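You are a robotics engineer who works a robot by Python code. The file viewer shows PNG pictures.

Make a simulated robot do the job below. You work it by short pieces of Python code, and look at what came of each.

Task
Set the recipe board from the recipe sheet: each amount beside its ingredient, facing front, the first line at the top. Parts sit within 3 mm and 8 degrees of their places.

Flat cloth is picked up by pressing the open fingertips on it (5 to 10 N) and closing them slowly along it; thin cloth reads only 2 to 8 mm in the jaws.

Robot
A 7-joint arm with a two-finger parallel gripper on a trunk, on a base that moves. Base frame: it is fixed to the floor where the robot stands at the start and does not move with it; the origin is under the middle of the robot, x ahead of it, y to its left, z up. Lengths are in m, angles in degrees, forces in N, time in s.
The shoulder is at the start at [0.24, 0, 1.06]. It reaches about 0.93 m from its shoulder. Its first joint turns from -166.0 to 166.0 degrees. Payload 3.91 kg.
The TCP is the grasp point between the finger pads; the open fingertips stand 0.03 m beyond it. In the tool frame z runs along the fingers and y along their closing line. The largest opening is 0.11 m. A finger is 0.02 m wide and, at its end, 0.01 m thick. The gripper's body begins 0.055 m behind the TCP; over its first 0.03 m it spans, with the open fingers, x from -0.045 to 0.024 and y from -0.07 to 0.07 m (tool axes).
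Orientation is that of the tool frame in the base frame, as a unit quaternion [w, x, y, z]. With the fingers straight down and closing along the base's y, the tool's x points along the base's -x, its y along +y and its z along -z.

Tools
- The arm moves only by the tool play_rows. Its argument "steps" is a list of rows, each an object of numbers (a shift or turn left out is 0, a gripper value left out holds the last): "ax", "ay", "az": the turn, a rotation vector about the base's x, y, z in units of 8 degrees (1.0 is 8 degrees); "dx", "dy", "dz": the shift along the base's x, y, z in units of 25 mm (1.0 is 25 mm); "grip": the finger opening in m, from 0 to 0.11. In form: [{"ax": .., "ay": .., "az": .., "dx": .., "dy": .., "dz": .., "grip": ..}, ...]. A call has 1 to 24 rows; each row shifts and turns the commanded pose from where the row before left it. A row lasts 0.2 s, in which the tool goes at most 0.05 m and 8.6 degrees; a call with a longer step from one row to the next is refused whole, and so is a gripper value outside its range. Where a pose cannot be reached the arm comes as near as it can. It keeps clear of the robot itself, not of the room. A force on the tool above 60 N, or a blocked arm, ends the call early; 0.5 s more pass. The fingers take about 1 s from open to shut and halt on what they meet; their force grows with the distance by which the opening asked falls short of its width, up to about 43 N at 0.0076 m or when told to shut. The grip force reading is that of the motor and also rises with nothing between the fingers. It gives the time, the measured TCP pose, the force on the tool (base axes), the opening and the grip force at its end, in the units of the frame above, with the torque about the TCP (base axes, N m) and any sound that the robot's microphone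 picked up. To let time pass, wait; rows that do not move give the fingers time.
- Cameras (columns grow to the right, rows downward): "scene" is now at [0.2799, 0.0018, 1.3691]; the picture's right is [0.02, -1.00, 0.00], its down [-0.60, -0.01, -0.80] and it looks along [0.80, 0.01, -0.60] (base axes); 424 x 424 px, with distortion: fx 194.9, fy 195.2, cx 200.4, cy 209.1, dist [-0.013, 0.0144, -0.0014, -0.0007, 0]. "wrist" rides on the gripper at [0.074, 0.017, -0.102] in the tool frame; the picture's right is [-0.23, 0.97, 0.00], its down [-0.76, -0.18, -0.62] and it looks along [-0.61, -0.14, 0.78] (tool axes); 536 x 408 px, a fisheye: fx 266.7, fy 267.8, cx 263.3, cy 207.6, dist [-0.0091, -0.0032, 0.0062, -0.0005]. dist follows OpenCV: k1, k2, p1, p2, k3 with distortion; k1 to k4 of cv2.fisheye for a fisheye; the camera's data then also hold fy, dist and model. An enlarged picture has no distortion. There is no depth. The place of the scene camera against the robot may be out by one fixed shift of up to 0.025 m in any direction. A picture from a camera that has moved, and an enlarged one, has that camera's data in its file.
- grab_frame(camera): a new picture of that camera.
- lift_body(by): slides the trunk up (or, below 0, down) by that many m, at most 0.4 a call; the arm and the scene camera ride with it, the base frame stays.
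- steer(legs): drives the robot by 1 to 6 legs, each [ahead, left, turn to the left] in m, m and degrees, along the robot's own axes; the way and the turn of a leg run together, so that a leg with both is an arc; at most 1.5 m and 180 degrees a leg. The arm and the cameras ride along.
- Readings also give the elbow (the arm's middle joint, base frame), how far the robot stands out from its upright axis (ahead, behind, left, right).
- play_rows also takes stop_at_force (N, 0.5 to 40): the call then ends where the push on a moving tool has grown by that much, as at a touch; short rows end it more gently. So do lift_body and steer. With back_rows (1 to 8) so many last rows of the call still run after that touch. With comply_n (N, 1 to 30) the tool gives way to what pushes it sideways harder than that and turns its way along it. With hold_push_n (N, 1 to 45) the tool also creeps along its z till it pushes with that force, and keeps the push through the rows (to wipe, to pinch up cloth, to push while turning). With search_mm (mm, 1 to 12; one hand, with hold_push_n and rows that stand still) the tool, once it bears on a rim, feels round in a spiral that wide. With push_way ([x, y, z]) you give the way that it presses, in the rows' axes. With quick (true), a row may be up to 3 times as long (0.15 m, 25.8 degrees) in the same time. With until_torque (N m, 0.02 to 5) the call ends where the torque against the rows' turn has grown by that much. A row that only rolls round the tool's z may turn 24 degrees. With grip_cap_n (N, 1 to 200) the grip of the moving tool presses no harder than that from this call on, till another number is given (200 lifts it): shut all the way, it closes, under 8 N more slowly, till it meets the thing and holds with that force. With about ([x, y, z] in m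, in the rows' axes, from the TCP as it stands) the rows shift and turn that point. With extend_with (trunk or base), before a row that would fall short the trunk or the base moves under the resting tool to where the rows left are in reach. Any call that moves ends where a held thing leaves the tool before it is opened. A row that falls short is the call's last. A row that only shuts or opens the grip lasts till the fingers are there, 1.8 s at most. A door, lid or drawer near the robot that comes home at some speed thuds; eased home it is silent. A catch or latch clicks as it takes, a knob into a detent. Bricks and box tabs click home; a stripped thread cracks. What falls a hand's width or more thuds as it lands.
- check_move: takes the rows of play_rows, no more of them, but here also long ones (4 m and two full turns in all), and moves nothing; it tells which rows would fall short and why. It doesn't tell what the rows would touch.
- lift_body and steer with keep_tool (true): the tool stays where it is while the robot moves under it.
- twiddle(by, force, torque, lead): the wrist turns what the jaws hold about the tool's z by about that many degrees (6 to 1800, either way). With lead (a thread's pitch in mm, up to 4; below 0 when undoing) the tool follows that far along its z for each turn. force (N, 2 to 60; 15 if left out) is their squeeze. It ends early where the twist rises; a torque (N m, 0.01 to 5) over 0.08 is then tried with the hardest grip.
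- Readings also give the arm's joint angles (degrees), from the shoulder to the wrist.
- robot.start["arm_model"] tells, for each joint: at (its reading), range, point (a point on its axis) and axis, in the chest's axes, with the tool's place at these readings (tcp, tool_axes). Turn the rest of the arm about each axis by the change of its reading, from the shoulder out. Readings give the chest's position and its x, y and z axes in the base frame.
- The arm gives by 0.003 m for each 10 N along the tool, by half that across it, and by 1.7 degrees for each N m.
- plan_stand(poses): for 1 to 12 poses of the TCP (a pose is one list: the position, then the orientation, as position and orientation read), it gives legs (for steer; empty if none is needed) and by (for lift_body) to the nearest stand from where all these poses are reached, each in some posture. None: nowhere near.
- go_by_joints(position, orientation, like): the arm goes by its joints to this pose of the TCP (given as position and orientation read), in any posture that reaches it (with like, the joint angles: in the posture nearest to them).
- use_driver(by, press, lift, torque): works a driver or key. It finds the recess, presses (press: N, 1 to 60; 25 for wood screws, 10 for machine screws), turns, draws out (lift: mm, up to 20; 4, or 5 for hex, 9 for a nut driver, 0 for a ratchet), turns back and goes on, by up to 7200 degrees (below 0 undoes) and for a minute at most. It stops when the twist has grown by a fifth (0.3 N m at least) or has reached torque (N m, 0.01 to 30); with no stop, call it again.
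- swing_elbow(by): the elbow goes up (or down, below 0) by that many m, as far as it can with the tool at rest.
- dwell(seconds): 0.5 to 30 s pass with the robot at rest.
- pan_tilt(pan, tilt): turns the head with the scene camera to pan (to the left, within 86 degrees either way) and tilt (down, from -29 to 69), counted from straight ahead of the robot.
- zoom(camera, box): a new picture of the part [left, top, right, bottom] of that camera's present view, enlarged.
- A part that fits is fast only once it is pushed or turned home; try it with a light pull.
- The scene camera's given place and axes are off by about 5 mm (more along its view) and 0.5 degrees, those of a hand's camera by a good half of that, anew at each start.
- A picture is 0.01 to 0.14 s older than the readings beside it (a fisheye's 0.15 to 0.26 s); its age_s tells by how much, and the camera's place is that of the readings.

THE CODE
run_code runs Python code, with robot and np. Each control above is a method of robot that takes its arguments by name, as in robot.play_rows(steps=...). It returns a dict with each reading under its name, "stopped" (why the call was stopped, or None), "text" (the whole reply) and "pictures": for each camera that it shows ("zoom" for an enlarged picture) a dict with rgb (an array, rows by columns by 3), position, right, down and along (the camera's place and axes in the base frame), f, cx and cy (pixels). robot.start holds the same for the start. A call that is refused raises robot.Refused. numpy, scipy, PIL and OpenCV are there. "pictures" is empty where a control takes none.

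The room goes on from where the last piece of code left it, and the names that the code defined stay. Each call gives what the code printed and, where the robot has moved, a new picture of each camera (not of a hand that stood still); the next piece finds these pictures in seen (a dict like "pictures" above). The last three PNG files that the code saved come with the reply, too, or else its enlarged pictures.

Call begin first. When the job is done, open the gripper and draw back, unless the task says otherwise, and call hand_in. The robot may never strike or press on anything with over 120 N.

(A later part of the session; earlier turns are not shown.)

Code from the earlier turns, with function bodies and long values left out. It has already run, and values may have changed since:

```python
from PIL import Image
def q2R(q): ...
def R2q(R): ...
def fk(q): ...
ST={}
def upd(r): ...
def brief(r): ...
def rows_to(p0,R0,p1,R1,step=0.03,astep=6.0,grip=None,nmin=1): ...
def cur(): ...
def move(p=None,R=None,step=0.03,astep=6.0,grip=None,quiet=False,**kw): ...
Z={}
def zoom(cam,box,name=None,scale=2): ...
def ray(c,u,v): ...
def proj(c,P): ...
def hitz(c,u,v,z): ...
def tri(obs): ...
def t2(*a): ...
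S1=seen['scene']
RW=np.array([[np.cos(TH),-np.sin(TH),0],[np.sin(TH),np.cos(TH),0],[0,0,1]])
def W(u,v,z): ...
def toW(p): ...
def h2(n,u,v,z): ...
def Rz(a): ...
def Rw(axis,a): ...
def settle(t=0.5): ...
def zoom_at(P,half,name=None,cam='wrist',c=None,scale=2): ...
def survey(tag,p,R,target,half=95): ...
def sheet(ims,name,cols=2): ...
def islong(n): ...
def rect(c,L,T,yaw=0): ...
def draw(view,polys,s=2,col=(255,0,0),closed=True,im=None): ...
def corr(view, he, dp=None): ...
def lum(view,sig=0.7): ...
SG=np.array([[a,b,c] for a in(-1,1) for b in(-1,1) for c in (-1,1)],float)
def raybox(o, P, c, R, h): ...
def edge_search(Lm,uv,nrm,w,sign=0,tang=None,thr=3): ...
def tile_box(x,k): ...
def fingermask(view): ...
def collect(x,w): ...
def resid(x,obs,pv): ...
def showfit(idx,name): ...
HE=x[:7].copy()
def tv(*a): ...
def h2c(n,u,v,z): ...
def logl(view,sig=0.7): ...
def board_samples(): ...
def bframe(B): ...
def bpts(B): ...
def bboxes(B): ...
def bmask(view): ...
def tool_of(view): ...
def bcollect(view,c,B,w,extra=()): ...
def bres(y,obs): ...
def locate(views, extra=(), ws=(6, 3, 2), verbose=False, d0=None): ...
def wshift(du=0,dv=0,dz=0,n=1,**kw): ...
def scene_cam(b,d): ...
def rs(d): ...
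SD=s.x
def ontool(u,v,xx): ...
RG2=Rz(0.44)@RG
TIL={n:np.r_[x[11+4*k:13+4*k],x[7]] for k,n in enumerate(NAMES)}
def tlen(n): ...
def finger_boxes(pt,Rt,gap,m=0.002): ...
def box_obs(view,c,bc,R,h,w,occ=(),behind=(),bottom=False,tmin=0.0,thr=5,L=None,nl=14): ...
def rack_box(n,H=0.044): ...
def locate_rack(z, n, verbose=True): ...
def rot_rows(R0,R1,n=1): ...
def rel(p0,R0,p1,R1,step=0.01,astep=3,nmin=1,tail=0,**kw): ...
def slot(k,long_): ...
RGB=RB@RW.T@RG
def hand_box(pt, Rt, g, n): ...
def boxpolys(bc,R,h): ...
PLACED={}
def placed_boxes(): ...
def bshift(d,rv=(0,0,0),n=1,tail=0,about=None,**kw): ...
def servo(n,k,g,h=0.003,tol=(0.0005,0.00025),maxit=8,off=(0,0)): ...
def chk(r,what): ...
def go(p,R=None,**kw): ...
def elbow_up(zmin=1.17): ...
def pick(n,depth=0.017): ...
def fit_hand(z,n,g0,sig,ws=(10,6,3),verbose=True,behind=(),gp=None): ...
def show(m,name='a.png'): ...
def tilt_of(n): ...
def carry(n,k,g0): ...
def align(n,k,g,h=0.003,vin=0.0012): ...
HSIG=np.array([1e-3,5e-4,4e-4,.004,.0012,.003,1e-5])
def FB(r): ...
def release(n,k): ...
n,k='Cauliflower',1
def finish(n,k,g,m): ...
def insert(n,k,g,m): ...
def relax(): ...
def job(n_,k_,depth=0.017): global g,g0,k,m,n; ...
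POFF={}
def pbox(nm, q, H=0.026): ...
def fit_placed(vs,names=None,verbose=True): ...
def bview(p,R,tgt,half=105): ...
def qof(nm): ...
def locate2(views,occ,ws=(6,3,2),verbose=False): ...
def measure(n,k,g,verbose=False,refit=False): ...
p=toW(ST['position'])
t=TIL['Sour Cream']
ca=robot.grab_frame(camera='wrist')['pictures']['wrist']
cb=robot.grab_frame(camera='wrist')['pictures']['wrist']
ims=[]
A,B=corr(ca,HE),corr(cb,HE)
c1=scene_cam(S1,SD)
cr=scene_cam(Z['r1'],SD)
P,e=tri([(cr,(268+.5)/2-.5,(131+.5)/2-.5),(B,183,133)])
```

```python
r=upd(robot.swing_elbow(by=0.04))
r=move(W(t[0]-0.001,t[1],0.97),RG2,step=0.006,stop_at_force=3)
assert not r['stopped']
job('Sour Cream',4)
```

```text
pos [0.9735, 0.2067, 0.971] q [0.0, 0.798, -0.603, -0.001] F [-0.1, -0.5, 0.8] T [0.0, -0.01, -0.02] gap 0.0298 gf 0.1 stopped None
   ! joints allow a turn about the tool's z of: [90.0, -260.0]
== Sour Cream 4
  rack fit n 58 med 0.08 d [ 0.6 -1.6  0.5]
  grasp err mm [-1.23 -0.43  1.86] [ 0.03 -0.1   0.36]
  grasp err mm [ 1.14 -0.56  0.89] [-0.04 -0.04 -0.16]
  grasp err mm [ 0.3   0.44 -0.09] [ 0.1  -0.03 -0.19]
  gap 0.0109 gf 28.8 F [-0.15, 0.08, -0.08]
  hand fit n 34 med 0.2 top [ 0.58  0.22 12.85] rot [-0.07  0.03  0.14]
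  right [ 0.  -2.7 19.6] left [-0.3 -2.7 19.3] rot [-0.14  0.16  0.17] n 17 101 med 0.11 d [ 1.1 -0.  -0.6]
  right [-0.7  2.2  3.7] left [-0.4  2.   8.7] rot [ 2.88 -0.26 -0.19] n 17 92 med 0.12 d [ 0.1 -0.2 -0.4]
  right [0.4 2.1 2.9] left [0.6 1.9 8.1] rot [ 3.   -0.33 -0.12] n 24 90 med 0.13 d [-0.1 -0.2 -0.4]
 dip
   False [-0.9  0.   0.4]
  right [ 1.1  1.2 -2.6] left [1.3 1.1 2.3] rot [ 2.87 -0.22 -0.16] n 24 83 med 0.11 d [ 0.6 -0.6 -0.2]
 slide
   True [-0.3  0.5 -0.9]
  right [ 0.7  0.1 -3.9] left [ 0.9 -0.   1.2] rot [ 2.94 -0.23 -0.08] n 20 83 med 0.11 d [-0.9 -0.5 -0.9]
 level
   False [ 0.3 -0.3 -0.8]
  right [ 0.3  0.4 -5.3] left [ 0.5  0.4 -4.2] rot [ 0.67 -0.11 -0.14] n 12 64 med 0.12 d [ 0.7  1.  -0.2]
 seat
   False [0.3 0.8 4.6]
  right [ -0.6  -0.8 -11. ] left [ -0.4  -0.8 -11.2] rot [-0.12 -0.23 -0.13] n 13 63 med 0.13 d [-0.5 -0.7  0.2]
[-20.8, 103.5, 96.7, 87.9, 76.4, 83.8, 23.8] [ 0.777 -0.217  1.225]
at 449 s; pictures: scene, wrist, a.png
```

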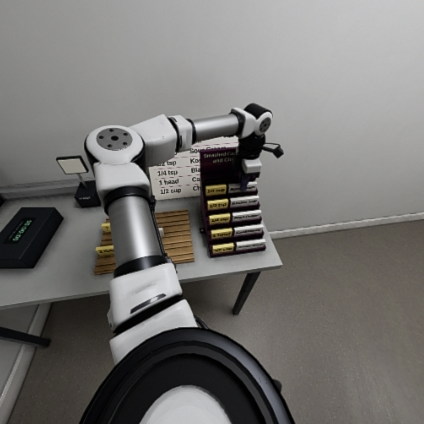

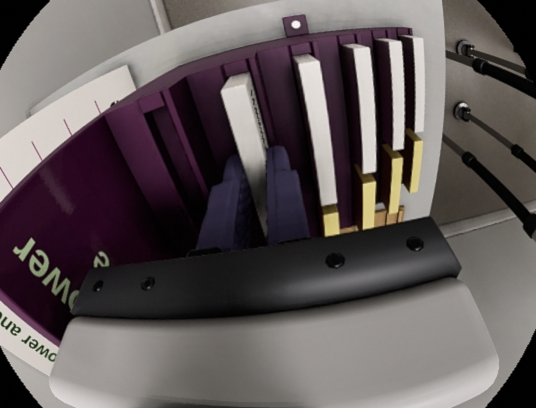

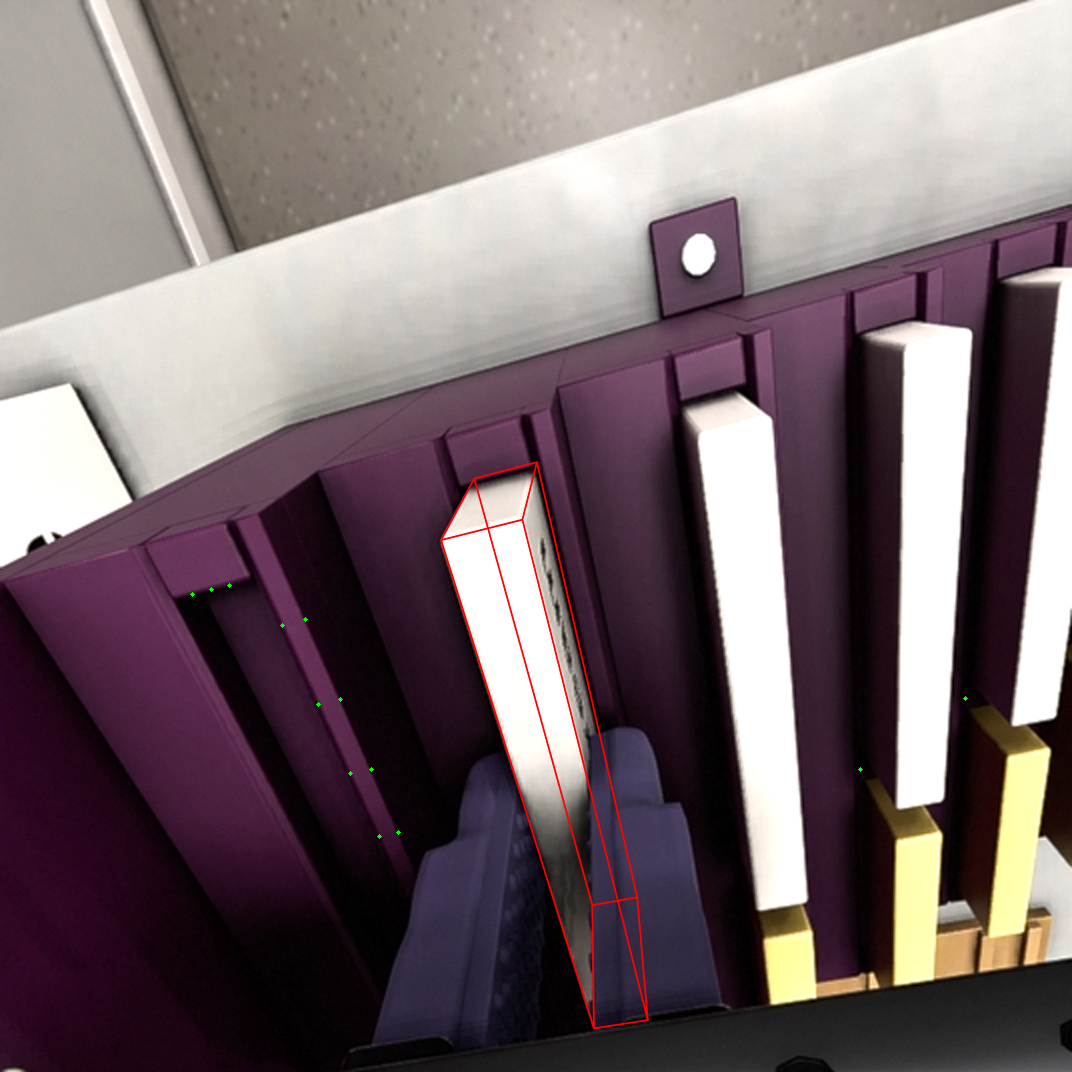

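```python
def carry(n,k,g0):
    S=slot(k,islong(n)); Sw=toW(S); p=toW(ST['position']); L=g0[2]+g0[6]
    zs=max(Sw[2]+0.031+L+0.02,p[2])
    go(W(p[0],p[1],zs),RGB)
    go(W(Sw[0]-0.025,min(p[1],-0.26),zs),RGB)
    go(W(Sw[0]-0.025,Sw[1],zs),RGB)
    r=move(W(Sw[0]-0.003,Sw[1],zs),RGB,step=0.005,quiet=True,stop_at_force=4)
    if not chk(r,'to header'): raise RuntimeError('touch')
    r=move(W(Sw[0]-0.003,Sw[1],Sw[2]+L+0.018),RGB,step=0.005,quiet=True,stop_at_force=4)
    if not chk(r,'to hover'): raise RuntimeError('touch')
    settle()
    z2=zoom('wrist',[180,45,350,215])
    g,_=fit_hand(z2,n,g0,HSIG,behind=placed_boxes())
    return g
release(n,k)
n,k='2 tbsp',5
g0=pick(n,0.013); g=carry(n,k,g0); m=align(n,k,g); show(m)
c=robot.grab_frame(camera='scene')['pictures']['scene']
zs=zoom_at(slot(5,False)+[0,0,0.05],35,'top',cam='scene',c=c)
```

```text
rack fit n 63 med 0.17 d [-0.7 -0.7 -1.4]
  grasp err mm [-1.02 -0.35  1.18] [ 0.22 -0.09  0.08]
  grasp err mm [-0.98 -0.33  0.22] [ 0.29 -0.12  0.12]
  grasp err mm [0.74 1.19 0.44] [-0.47  0.11 -0.43]
  gap 0.011 gf 29.5 F [-0.04, -0.02, 0.23]
  hand fit n 30 med 0.02 top [ 0.77  0.27 17.47] rot [-0.13 -0.1   0.16]
  right [-4.7 -1.6 17.3] left [-4.5 -1.6 17.8] rot [ 0.39  0.27 -0.15] n 52 184 med 0.14 d [0.4 0.2 0.3]
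  right [-0.8  0.9  4. ] left [-0.7  0.8  8.6] rot [ 3.83  0.01 -0.06] n 40 161 med 0.15 d [ 0.6 -0.1 -0.7]
  right [0.2 0.5 2.3] left [0.4 0.3 7.5] rot [ 4.31 -0.02 -0.13] n 46 159 med 0.13 d [-0.7 -0.8 -0.5]
at 479 s; pictures: scene, wrist, a.png, top.png
```

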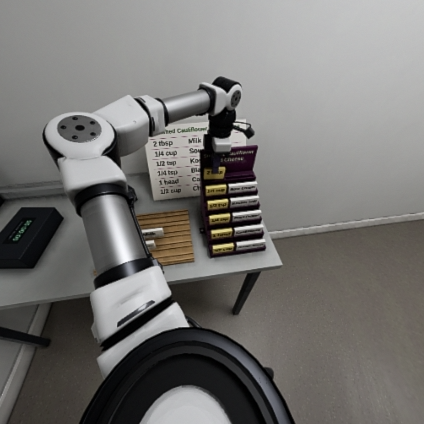

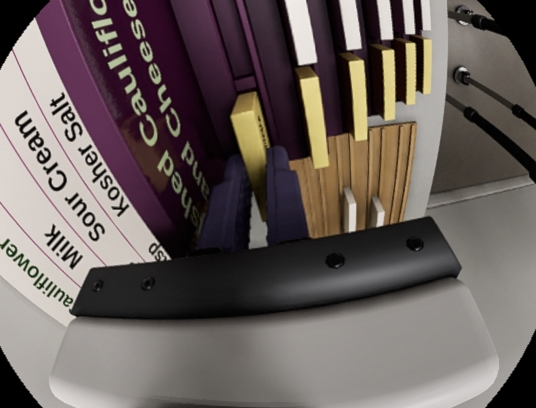

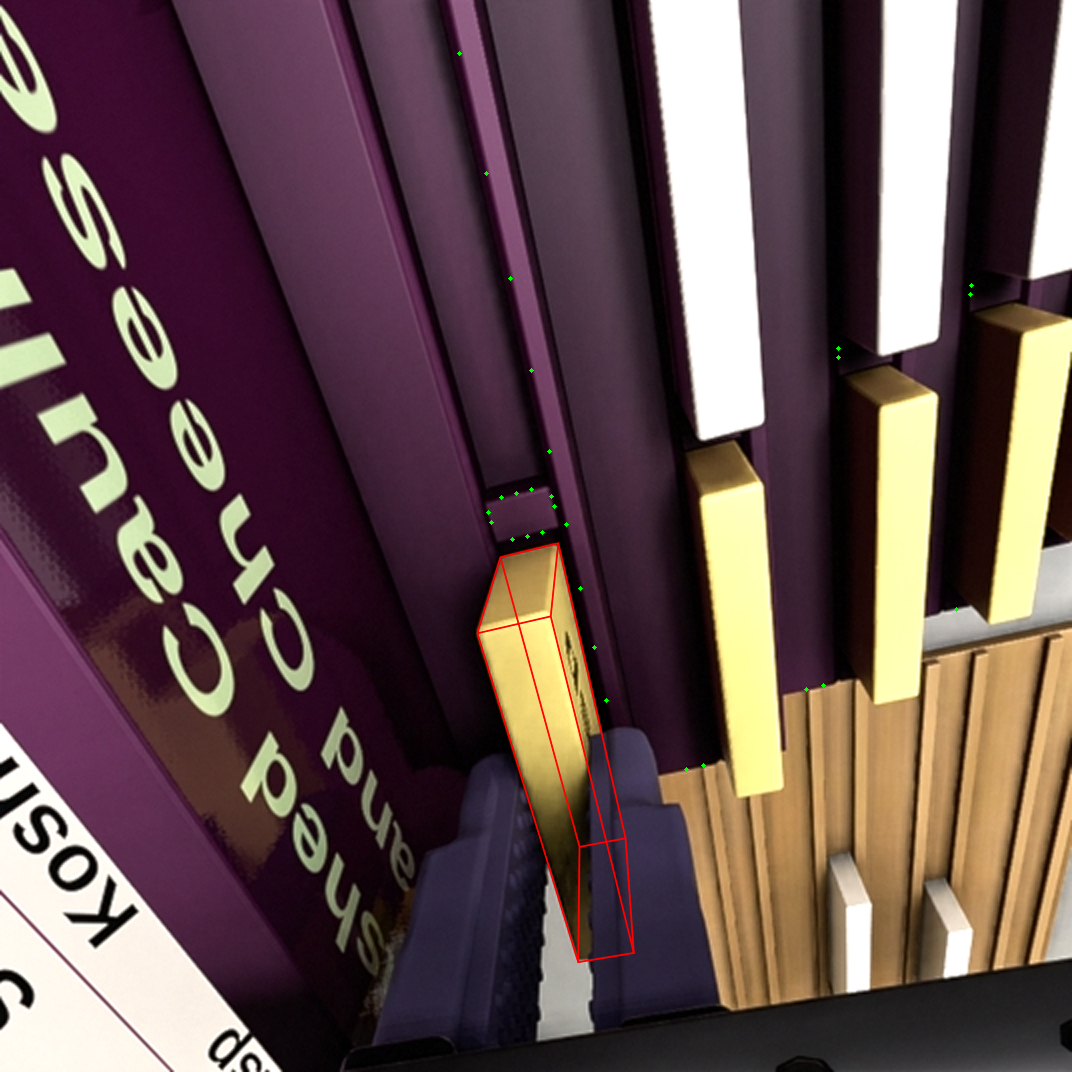

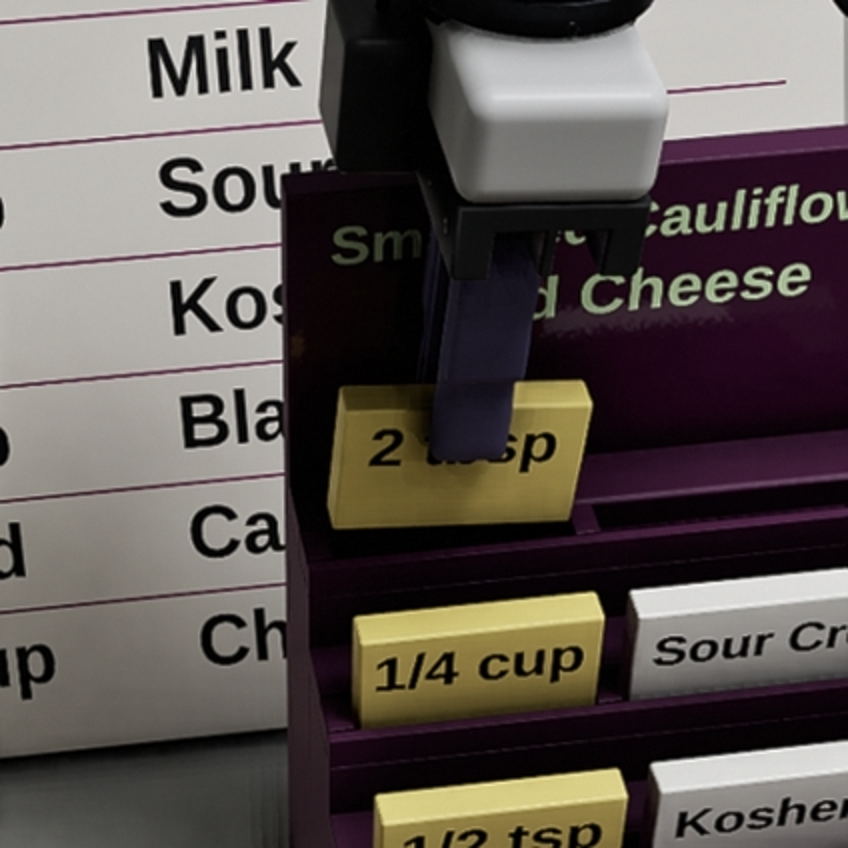

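```python
m=insert(n,k,g,m); relax(); print(FB(settle()))
```

```text
dip
   False [ 0.1  0.  -0.5]
  right [-0.1  1.3 -3.6] left [-0.   1.1  1.7] rot [ 4.36 -0.13 -0.1 ] n 38 149 med 0.16 d [ 0.1 -1.2 -0.5]
 slide
   False [0.1 0.7 0.4]
  right [-0.3 -0.4 -4.4] left [-0.2 -0.6  1. ] rot [ 4.47 -0.04 -0.08] n 35 156 med 0.1 d [-0.2  0.1  0. ]
 level
   False [ 0.   1.3 -0.5]
  right [-0.2 -0.8 -4.1] left [-0.2 -0.8 -3.9] rot [ 0.23  0.31 -0.05] n 42 175 med 0.14 d [ 0.2 -1.4 -1.2]
 seat
   False [-1.8  2.4  3.7]
  right [  0.4  -0.7 -11.2] left [  0.6  -0.7 -11.2] rot [ 0.03  0.33 -0.16] n 41 166 med 0.12 d [ 0.2 -0.3 -0.5]
  relaxed [-2.1  2.3  3.8] [-0.1  2.2  3.9]
[-0.5  1.8  3.4]
at 488 s; pictures: scene, wrist, a.png
```

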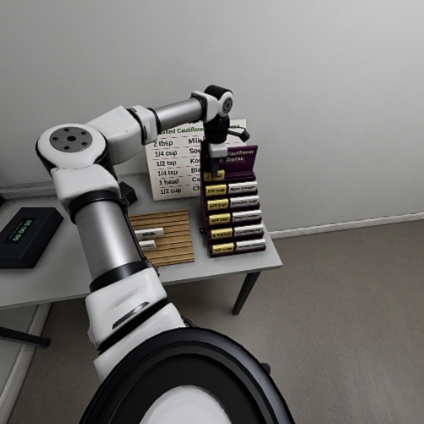

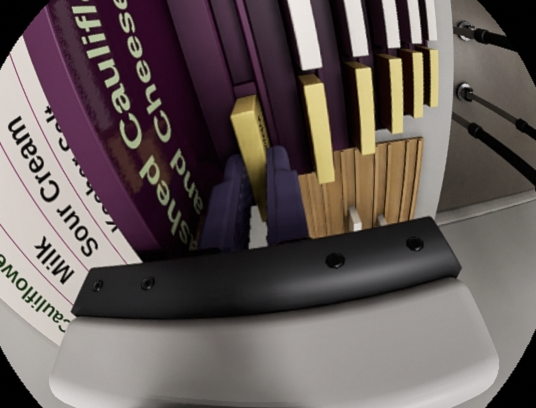

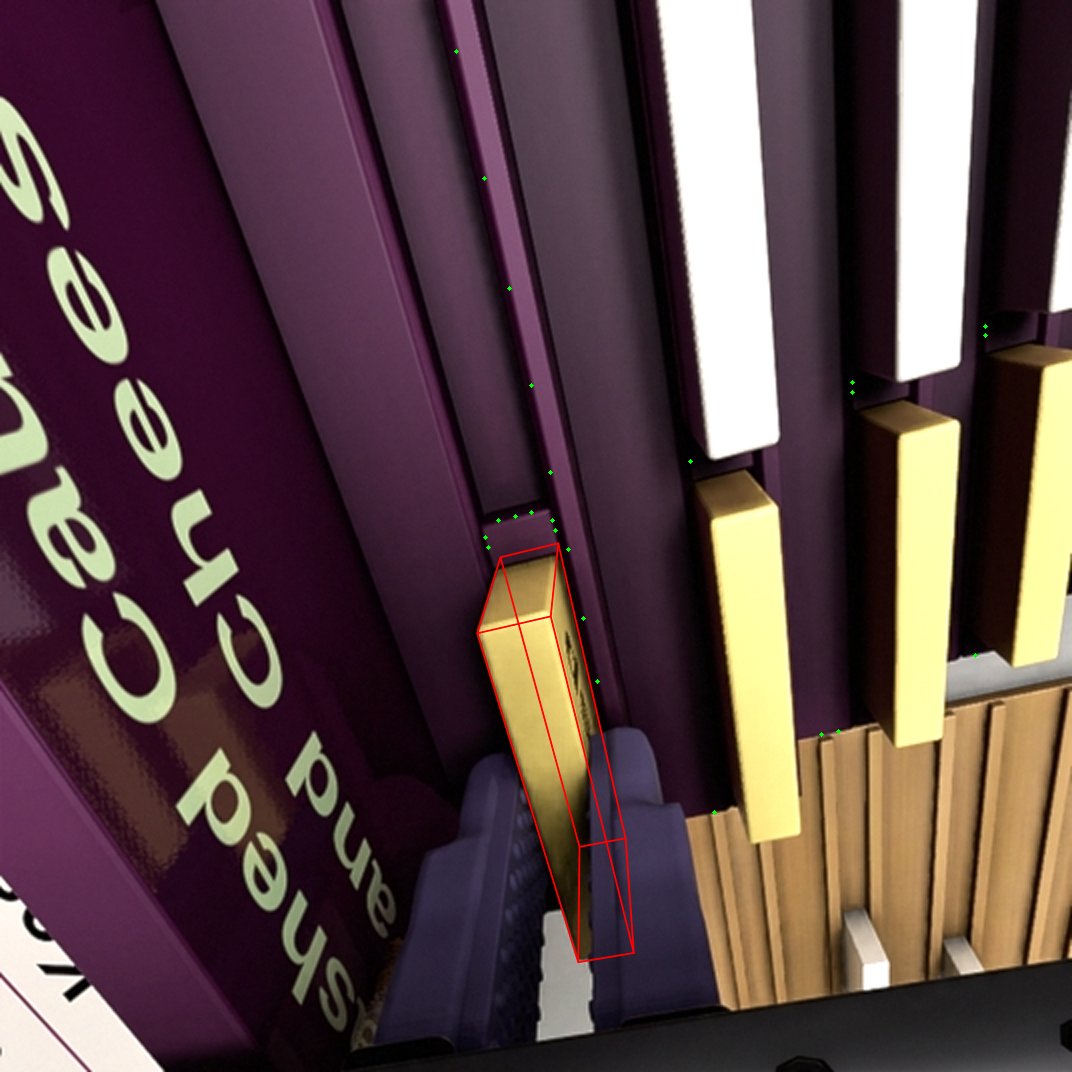

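```python
release(n,k)
bshift([-0.015,0,0.01],n=2)
n,k='Milk',5
g0=pick(n,0.013); g=carry(n,k,g0); m=align(n,k,g); show(m)
```

```text
rack fit n 50 med 0.12 d [0.  0.2 1.1]
  grasp err mm [ 2.77 -0.99  1.42] [-0.31 -0.3  -0.39]
  grasp err mm [ 1.08 -0.33  0.14] [-0.16  0.2   0.08]
  grasp err mm [ 0.14  0.6  -0.95] [0.28 0.09 0.15]
  gap 0.011 gf 33.9 F [0.31, 0.08, 0.24]
  hand fit n 34 med 0.17 top [ 0.84  0.3  16.12] rot [0.23 0.19 0.21]
  right [-4.  -0.7 17.8] left [-3.2 -0.7 17.2] rot [-0.34  0.18 -0.43] n 14 118 med 0.14 d [-0.2 -1.1 -0.7]
  right [-0.1  2.7  2.8] left [-0.1  2.5  7.7] rot [ 2.82 -0.21 -0.  ] n 4 105 med 0.14 d [ 0.6 -0.2 -0.3]
  right [0.  1.4 3. ] left [0.1 1.3 7.7] rot [ 2.69 -0.15 -0.05] n 11 103 med 0.12 d [ 0.1 -0.2 -1.1]
at 517 s; pictures: scene, wrist, a.png
```

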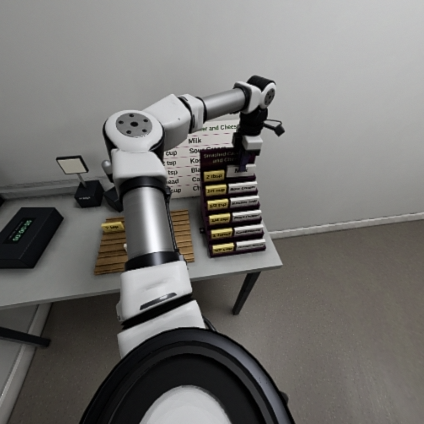

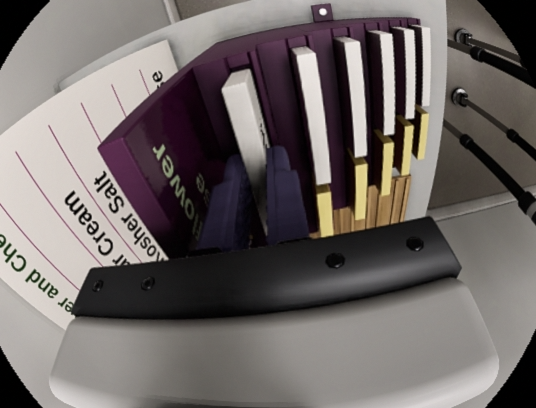

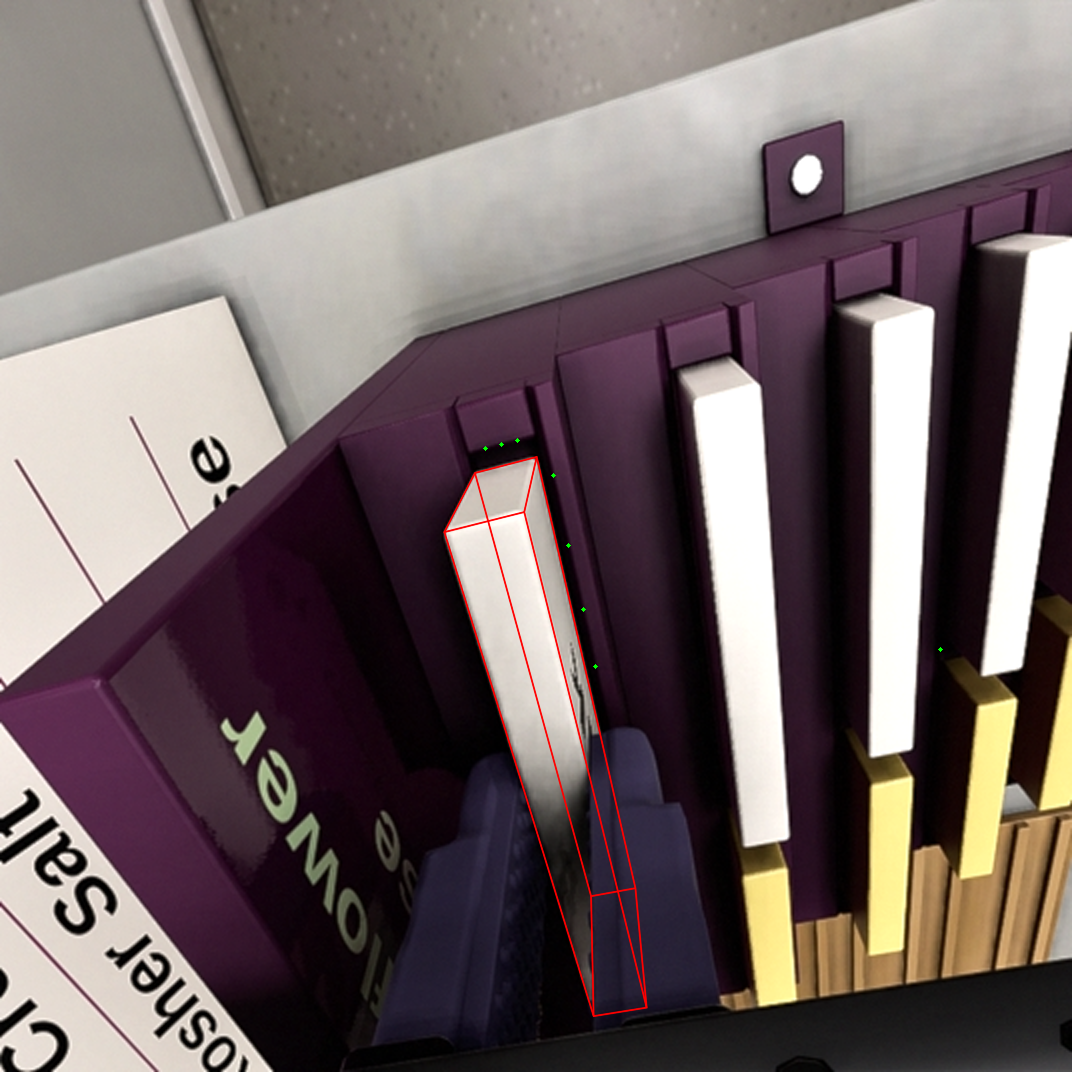

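```python
m=insert(n,k,g,m); relax(); print(FB(settle()))
```

```text
dip
   False [-0.4 -0.4 -0.8]
  right [ 0.3  1.1 -3.4] left [0.3 1.  1.4] rot [ 2.77 -0.22 -0.01] n 11 94 med 0.11 d [-0.2 -0.4  0.1]
 slide
   False [0.3 0.9 0.1]
  right [ 0.9 -1.1 -3.3] left [ 0.9 -1.2  1.7] rot [ 2.9  -0.21 -0.02] n 2 83 med 0.15 d [ 1.1 -0.6  1.4]
 level
   False [ 0.2  2.4 -0.4]
  right [ 0.7 -1.4 -4.2] left [ 0.7 -1.4 -2.8] rot [0.77 0.06 0.  ] n 9 78 med 0.19 d [ 0.2 -0.3  0.3]
 seat
   True [-0.3  1.4  0.3]
  right [  0.2  -1.6 -10.1] left [  0.2  -1.6 -10. ] rot [ 0.08 -0.1  -0.03] n 7 74 med 0.14 d [ 0.1 -0.6  0.6]
   True [-0.1  2.7  0.6]
  right [ 0.3 -1.5 -9.9] left [ 0.2 -1.5 -9.6] rot [ 0.18 -0.14  0.07] n 3 75 med 0.16 d [ 0.8 -1.3  0.8]
   True [-0.4  0.8  2.4]
  right [  0.4  -1.2 -10.1] left [ 0.2 -1.2 -9.9] rot [ 0.13 -0.25  0.09] n 8 71 med 0.19 d [ 0.1 -0.3  1.2]
Traceback (most recent call last):
  File "code57", line 2, in <module>
    m=insert(n,k,g,m); relax(); print(FB(settle()))
  File "code43", line 24, in insert
    return finish(n,k,g,m)
  File "code43", line 14, in finish
    else: show(m); raise RuntimeError('not seated')
                   ^^^^^^^^^^^^^^^^^^^^^^^^^^^^^^^^
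RuntimeError: not seated
at 527 s; pictures: scene, wrist, a.png
```

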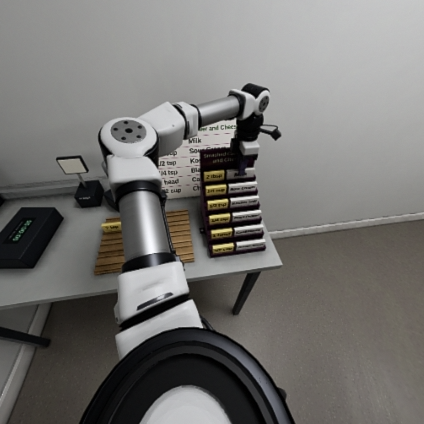

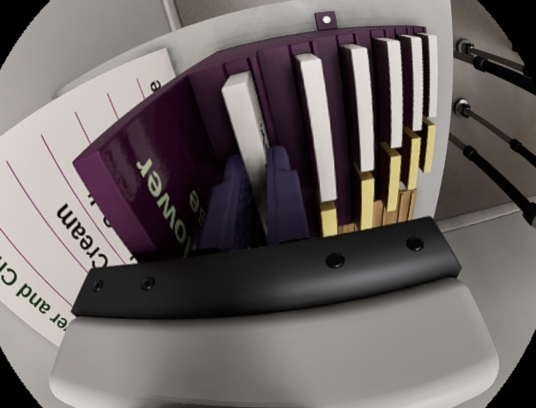

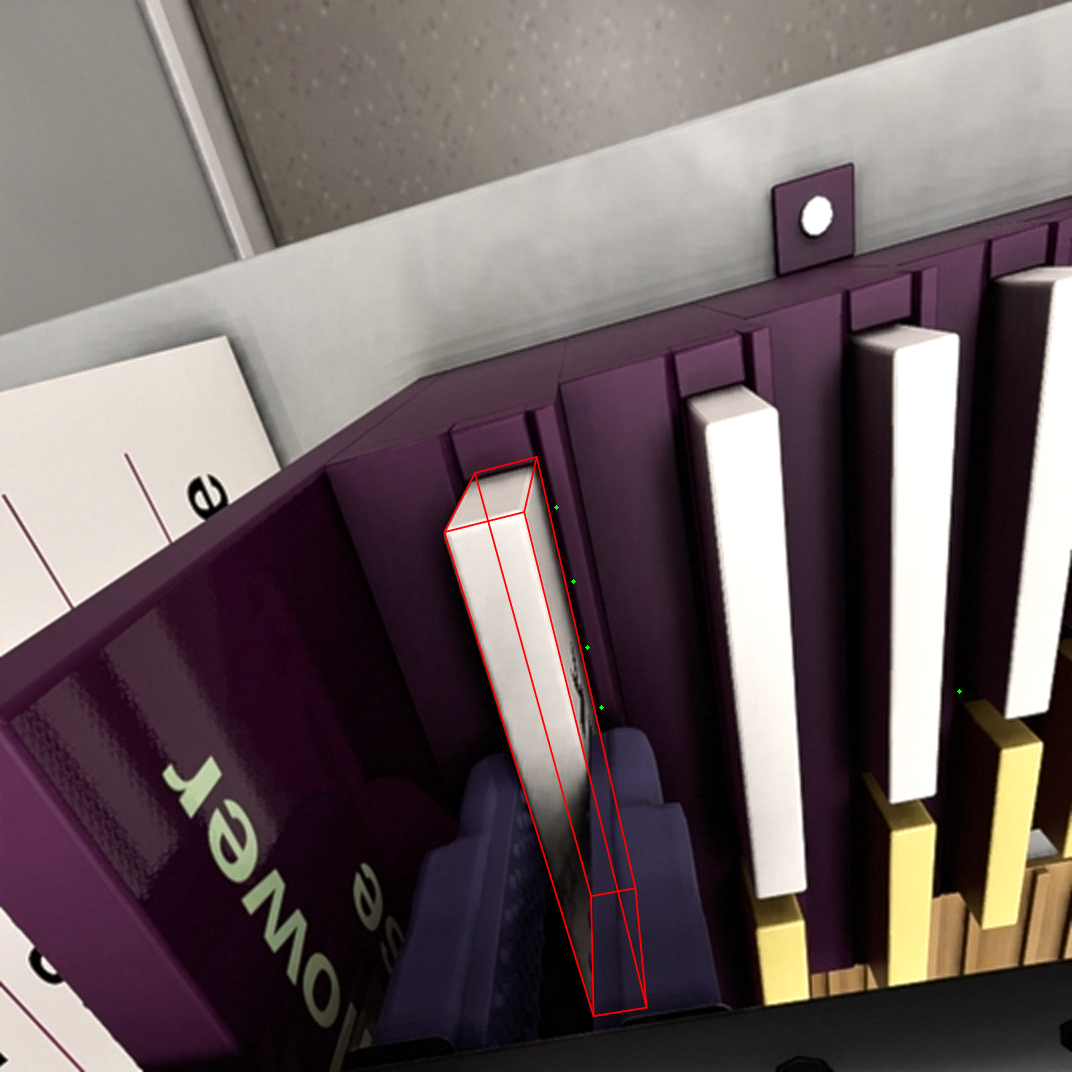

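```python
relax(); release(n,k)
bshift([-0.02,0,0.04],n=3)
go(W(0.90,-0.50,1.16),RGB,grip=0.09)
va=bview(W(0.88,-0.47,1.17),RGB,W(0.91,-0.49,0.94),110)
vb=bview(W(0.84,-0.49,1.17),Rz(-70)@RGB,W(0.91,-0.49,0.94),110)
vc=bview(W(0.90,-0.55,1.16),Rz(-20)@RGB,W(0.93,-0.49,0.95),110)
cams=fit_placed([va,vb,vc])
sheet([draw(c,[(lambda b:(b[0]+(SG[[1,3,7,5]]*b[2])@b[1].T)@RW)(pbox(nm,POFF[nm])) for nm in PLACED],1) for c,_ in cams],'a.png')
```

```text
relaxed [-0.9  2.1  2.7] [-0.4  1.1  2.7]
  n 90 med 0.08 d(mm,W) [-0.59 -0.25  0.01] rot [-0. -0. -0.] sd [0.17 0.16 0.15]
  n 106 med 0.09 d(mm,W) [-1.58 -0.32  0.03] rot [-0.   -0.   -0.01] sd [0.19 0.21 0.12]
  n 61 med 0.12 d(mm,W) [-0.89  1.31  0.99] rot [ 0.01  0.01 -0.11] sd [0.2  0.27 0.22]
1/2 cup         top off mm [-0.1  0.6  0.3] deg [2.5 0.6 0.2] n 84 med 0.19
Cheddar Cheese  top off mm [ 0.4 -0.7  1.2] deg [ 0.8 -0.2  0.1] n 75 med 0.24
1 head          top off mm [-0.2 -0.5  1. ] deg [-0.   0.1  0.1] n 73 med 0.06
Cauliflower     top off mm [-0.2 -0.6  1.5] deg [-0.9 -0.2  0.1] n 72 med 0.11
1/4 tsp         top off mm [-0.3  0.   0.4] deg [ 0.5  0.  -0.1] n 92 med 0.1
Black Pepper    top off mm [-0.3 -0.7  1.3] deg [2.5 0.1 0. ] n 78 med 0.18
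1/2 tsp         top off mm [-0.3 -0.   0.6] deg [-0.4 -0.1 -0.3] n 95 med 0.12
Kosher Salt     top off mm [0.4 0.1 1.1] deg [-0.1 -0.3  0.1] n 97 med 0.19
1/4 cup         top off mm [ 0.8 -0.5  0.7] deg [ 0.3  0.  -0.1] n 95 med 0.09
Sour Cream      top off mm [-0.7 -0.5  1.5] deg [-0.2 -0.2 -0.2] n 91 med 0.13
2 tbsp          top off mm [ 0.8 -0.6  0.7] deg [ 1.9 -1.  -0.8] n 61 med 0.09
Milk            top off mm [-0.4 -0.8  1.6] deg [-0.7 -0.   0. ] n 87 med 0.1
at 541 s; pictures: scene, wrist, a.png
```

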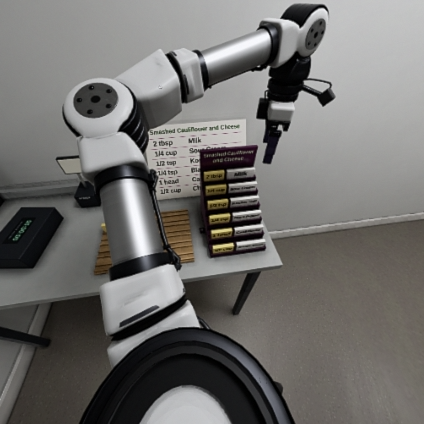

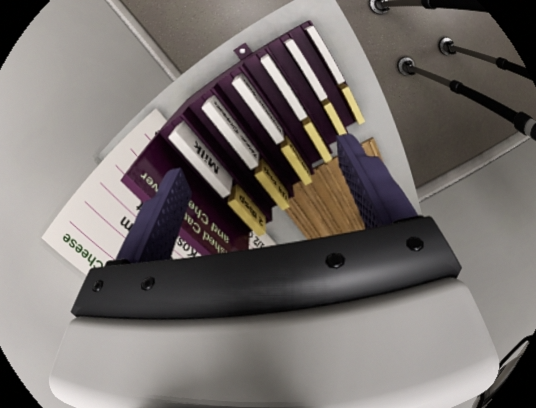

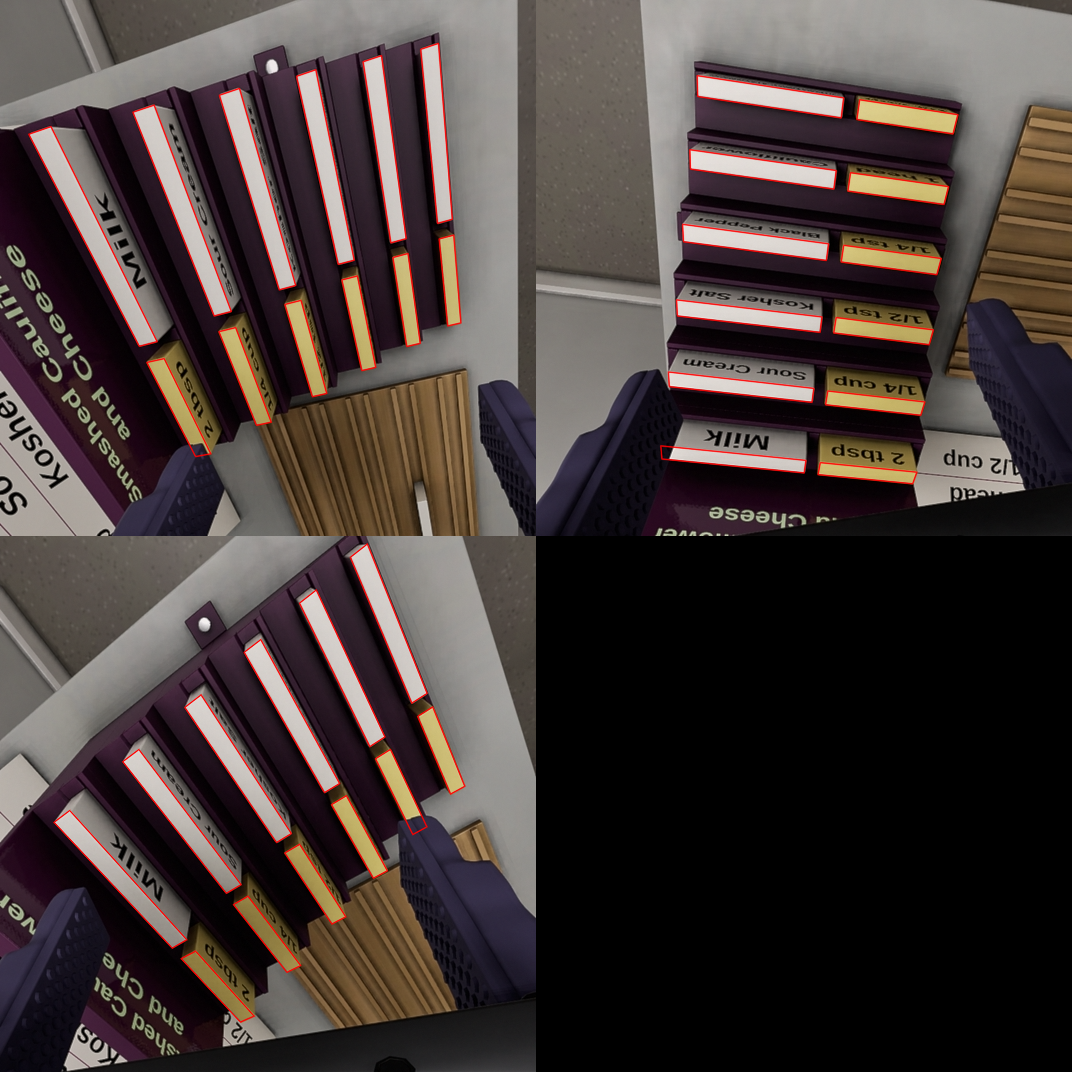

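```python
go(W(0.80,-0.58,1.19),RGB,grip=0.11)
go(W(0.48,-0.90,1.18),Rz(-60)@RGB,grip=0.11)
upd(robot.pan_tilt(pan=0,tilt=42)); r=settle(2); print(r['text'])
c=robot.grab_frame(camera='scene')['pictures']['scene']
zoom('scene',[170,145,312,290],'fin')
zoom('scene',[60,165,220,325],'left')
Image.fromarray(np.hstack([S1['rgb'],c['rgb']])).resize((1272,636),Image.BICUBIC).save('cmp.png')
```

```text
time_s: 549.4
position: [0.7058, -0.7356, 1.1809]
orientation: [-0.001, -0.39, 0.921, 0.002]
wrist_force: [0.0, -0.1, 0.1]
mean force: [-0.01, 0.12, 0.06]
ft_torque: [0.0, 0.0, -0.01]
finger_gap: 0.1095
grasp_force: 0.1
joint angles: [49.5, 114.6, 86.5, 65.8, 68.3, 102.8, 31.0]
elbow: [0.7534, -0.3899, 1.2931]
trunk travel left (down, up): [-0.657, 0.025]
robot x, y, heading: [0.2702, -0.2442, 15.6]
stands out: [0.497, 0.34, 0.34, 0.658]
chest position: [0.4066, -0.2048, 1.142]
chest axes: [[0.964, 0.2659, 0.0], [-0.2659, 0.964, 0.0], [0.0, 0.0, 1.0]]
head pan, tilt: [0.0, 41.9]
at 549 s; pictures: scene, wrist, fin.png, left.png, cmp.png
```

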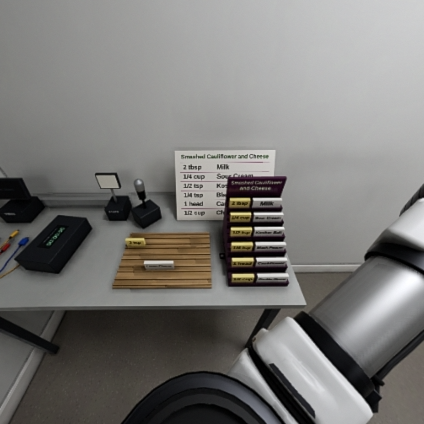

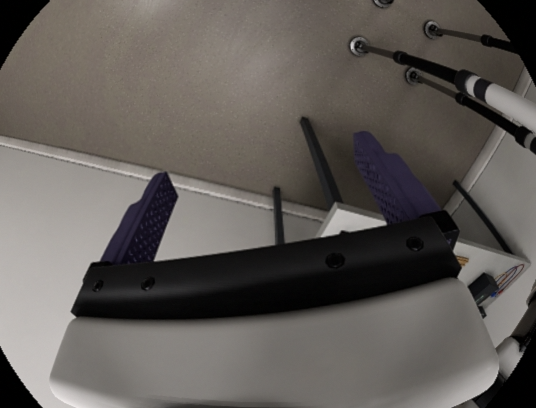

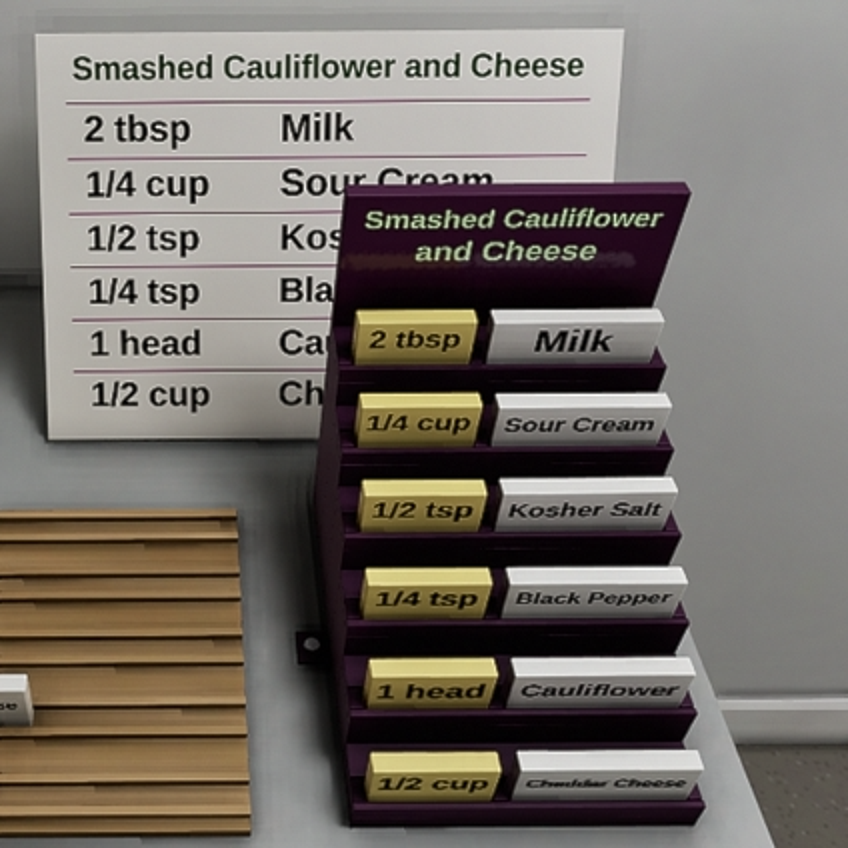

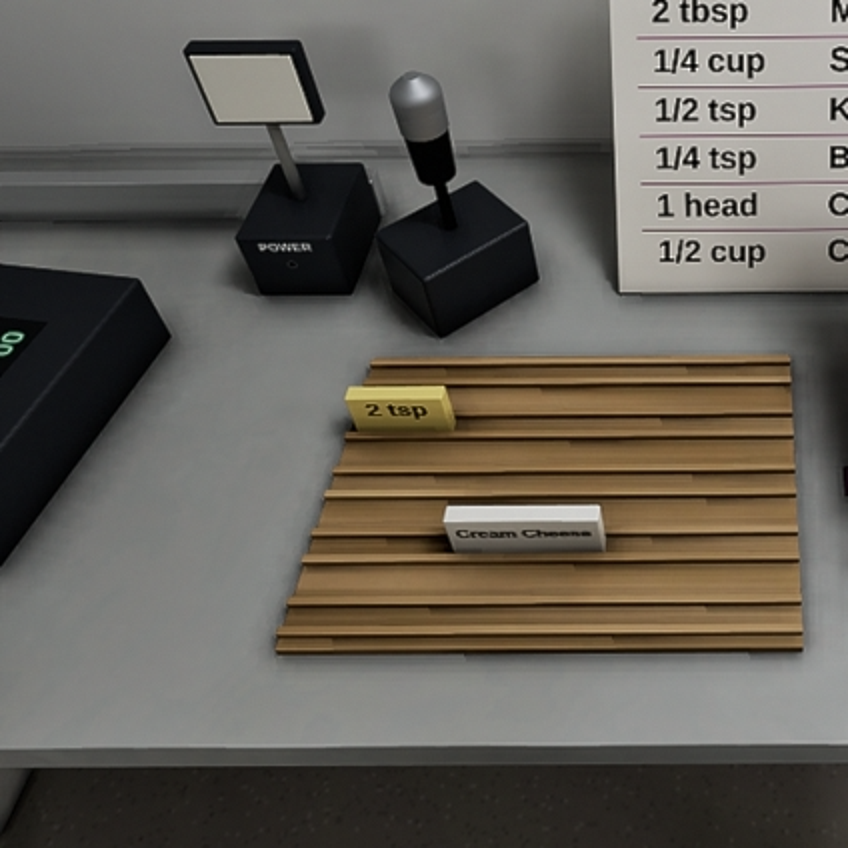

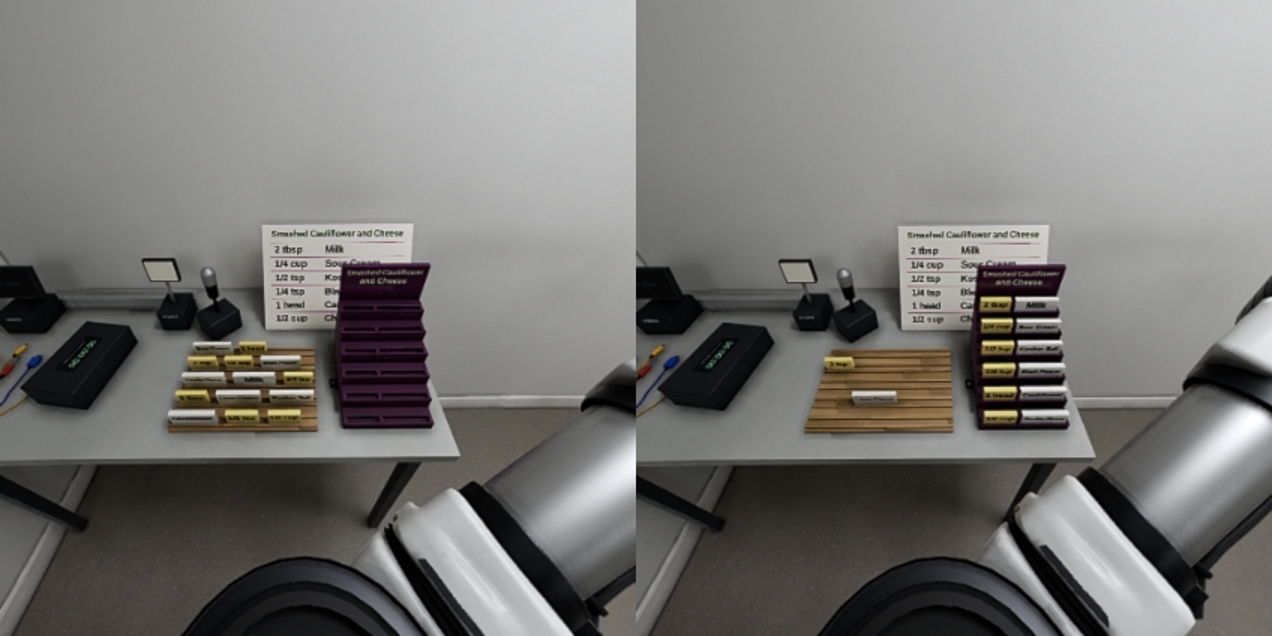

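Request:
hand_in()

```text
Handed in.
```

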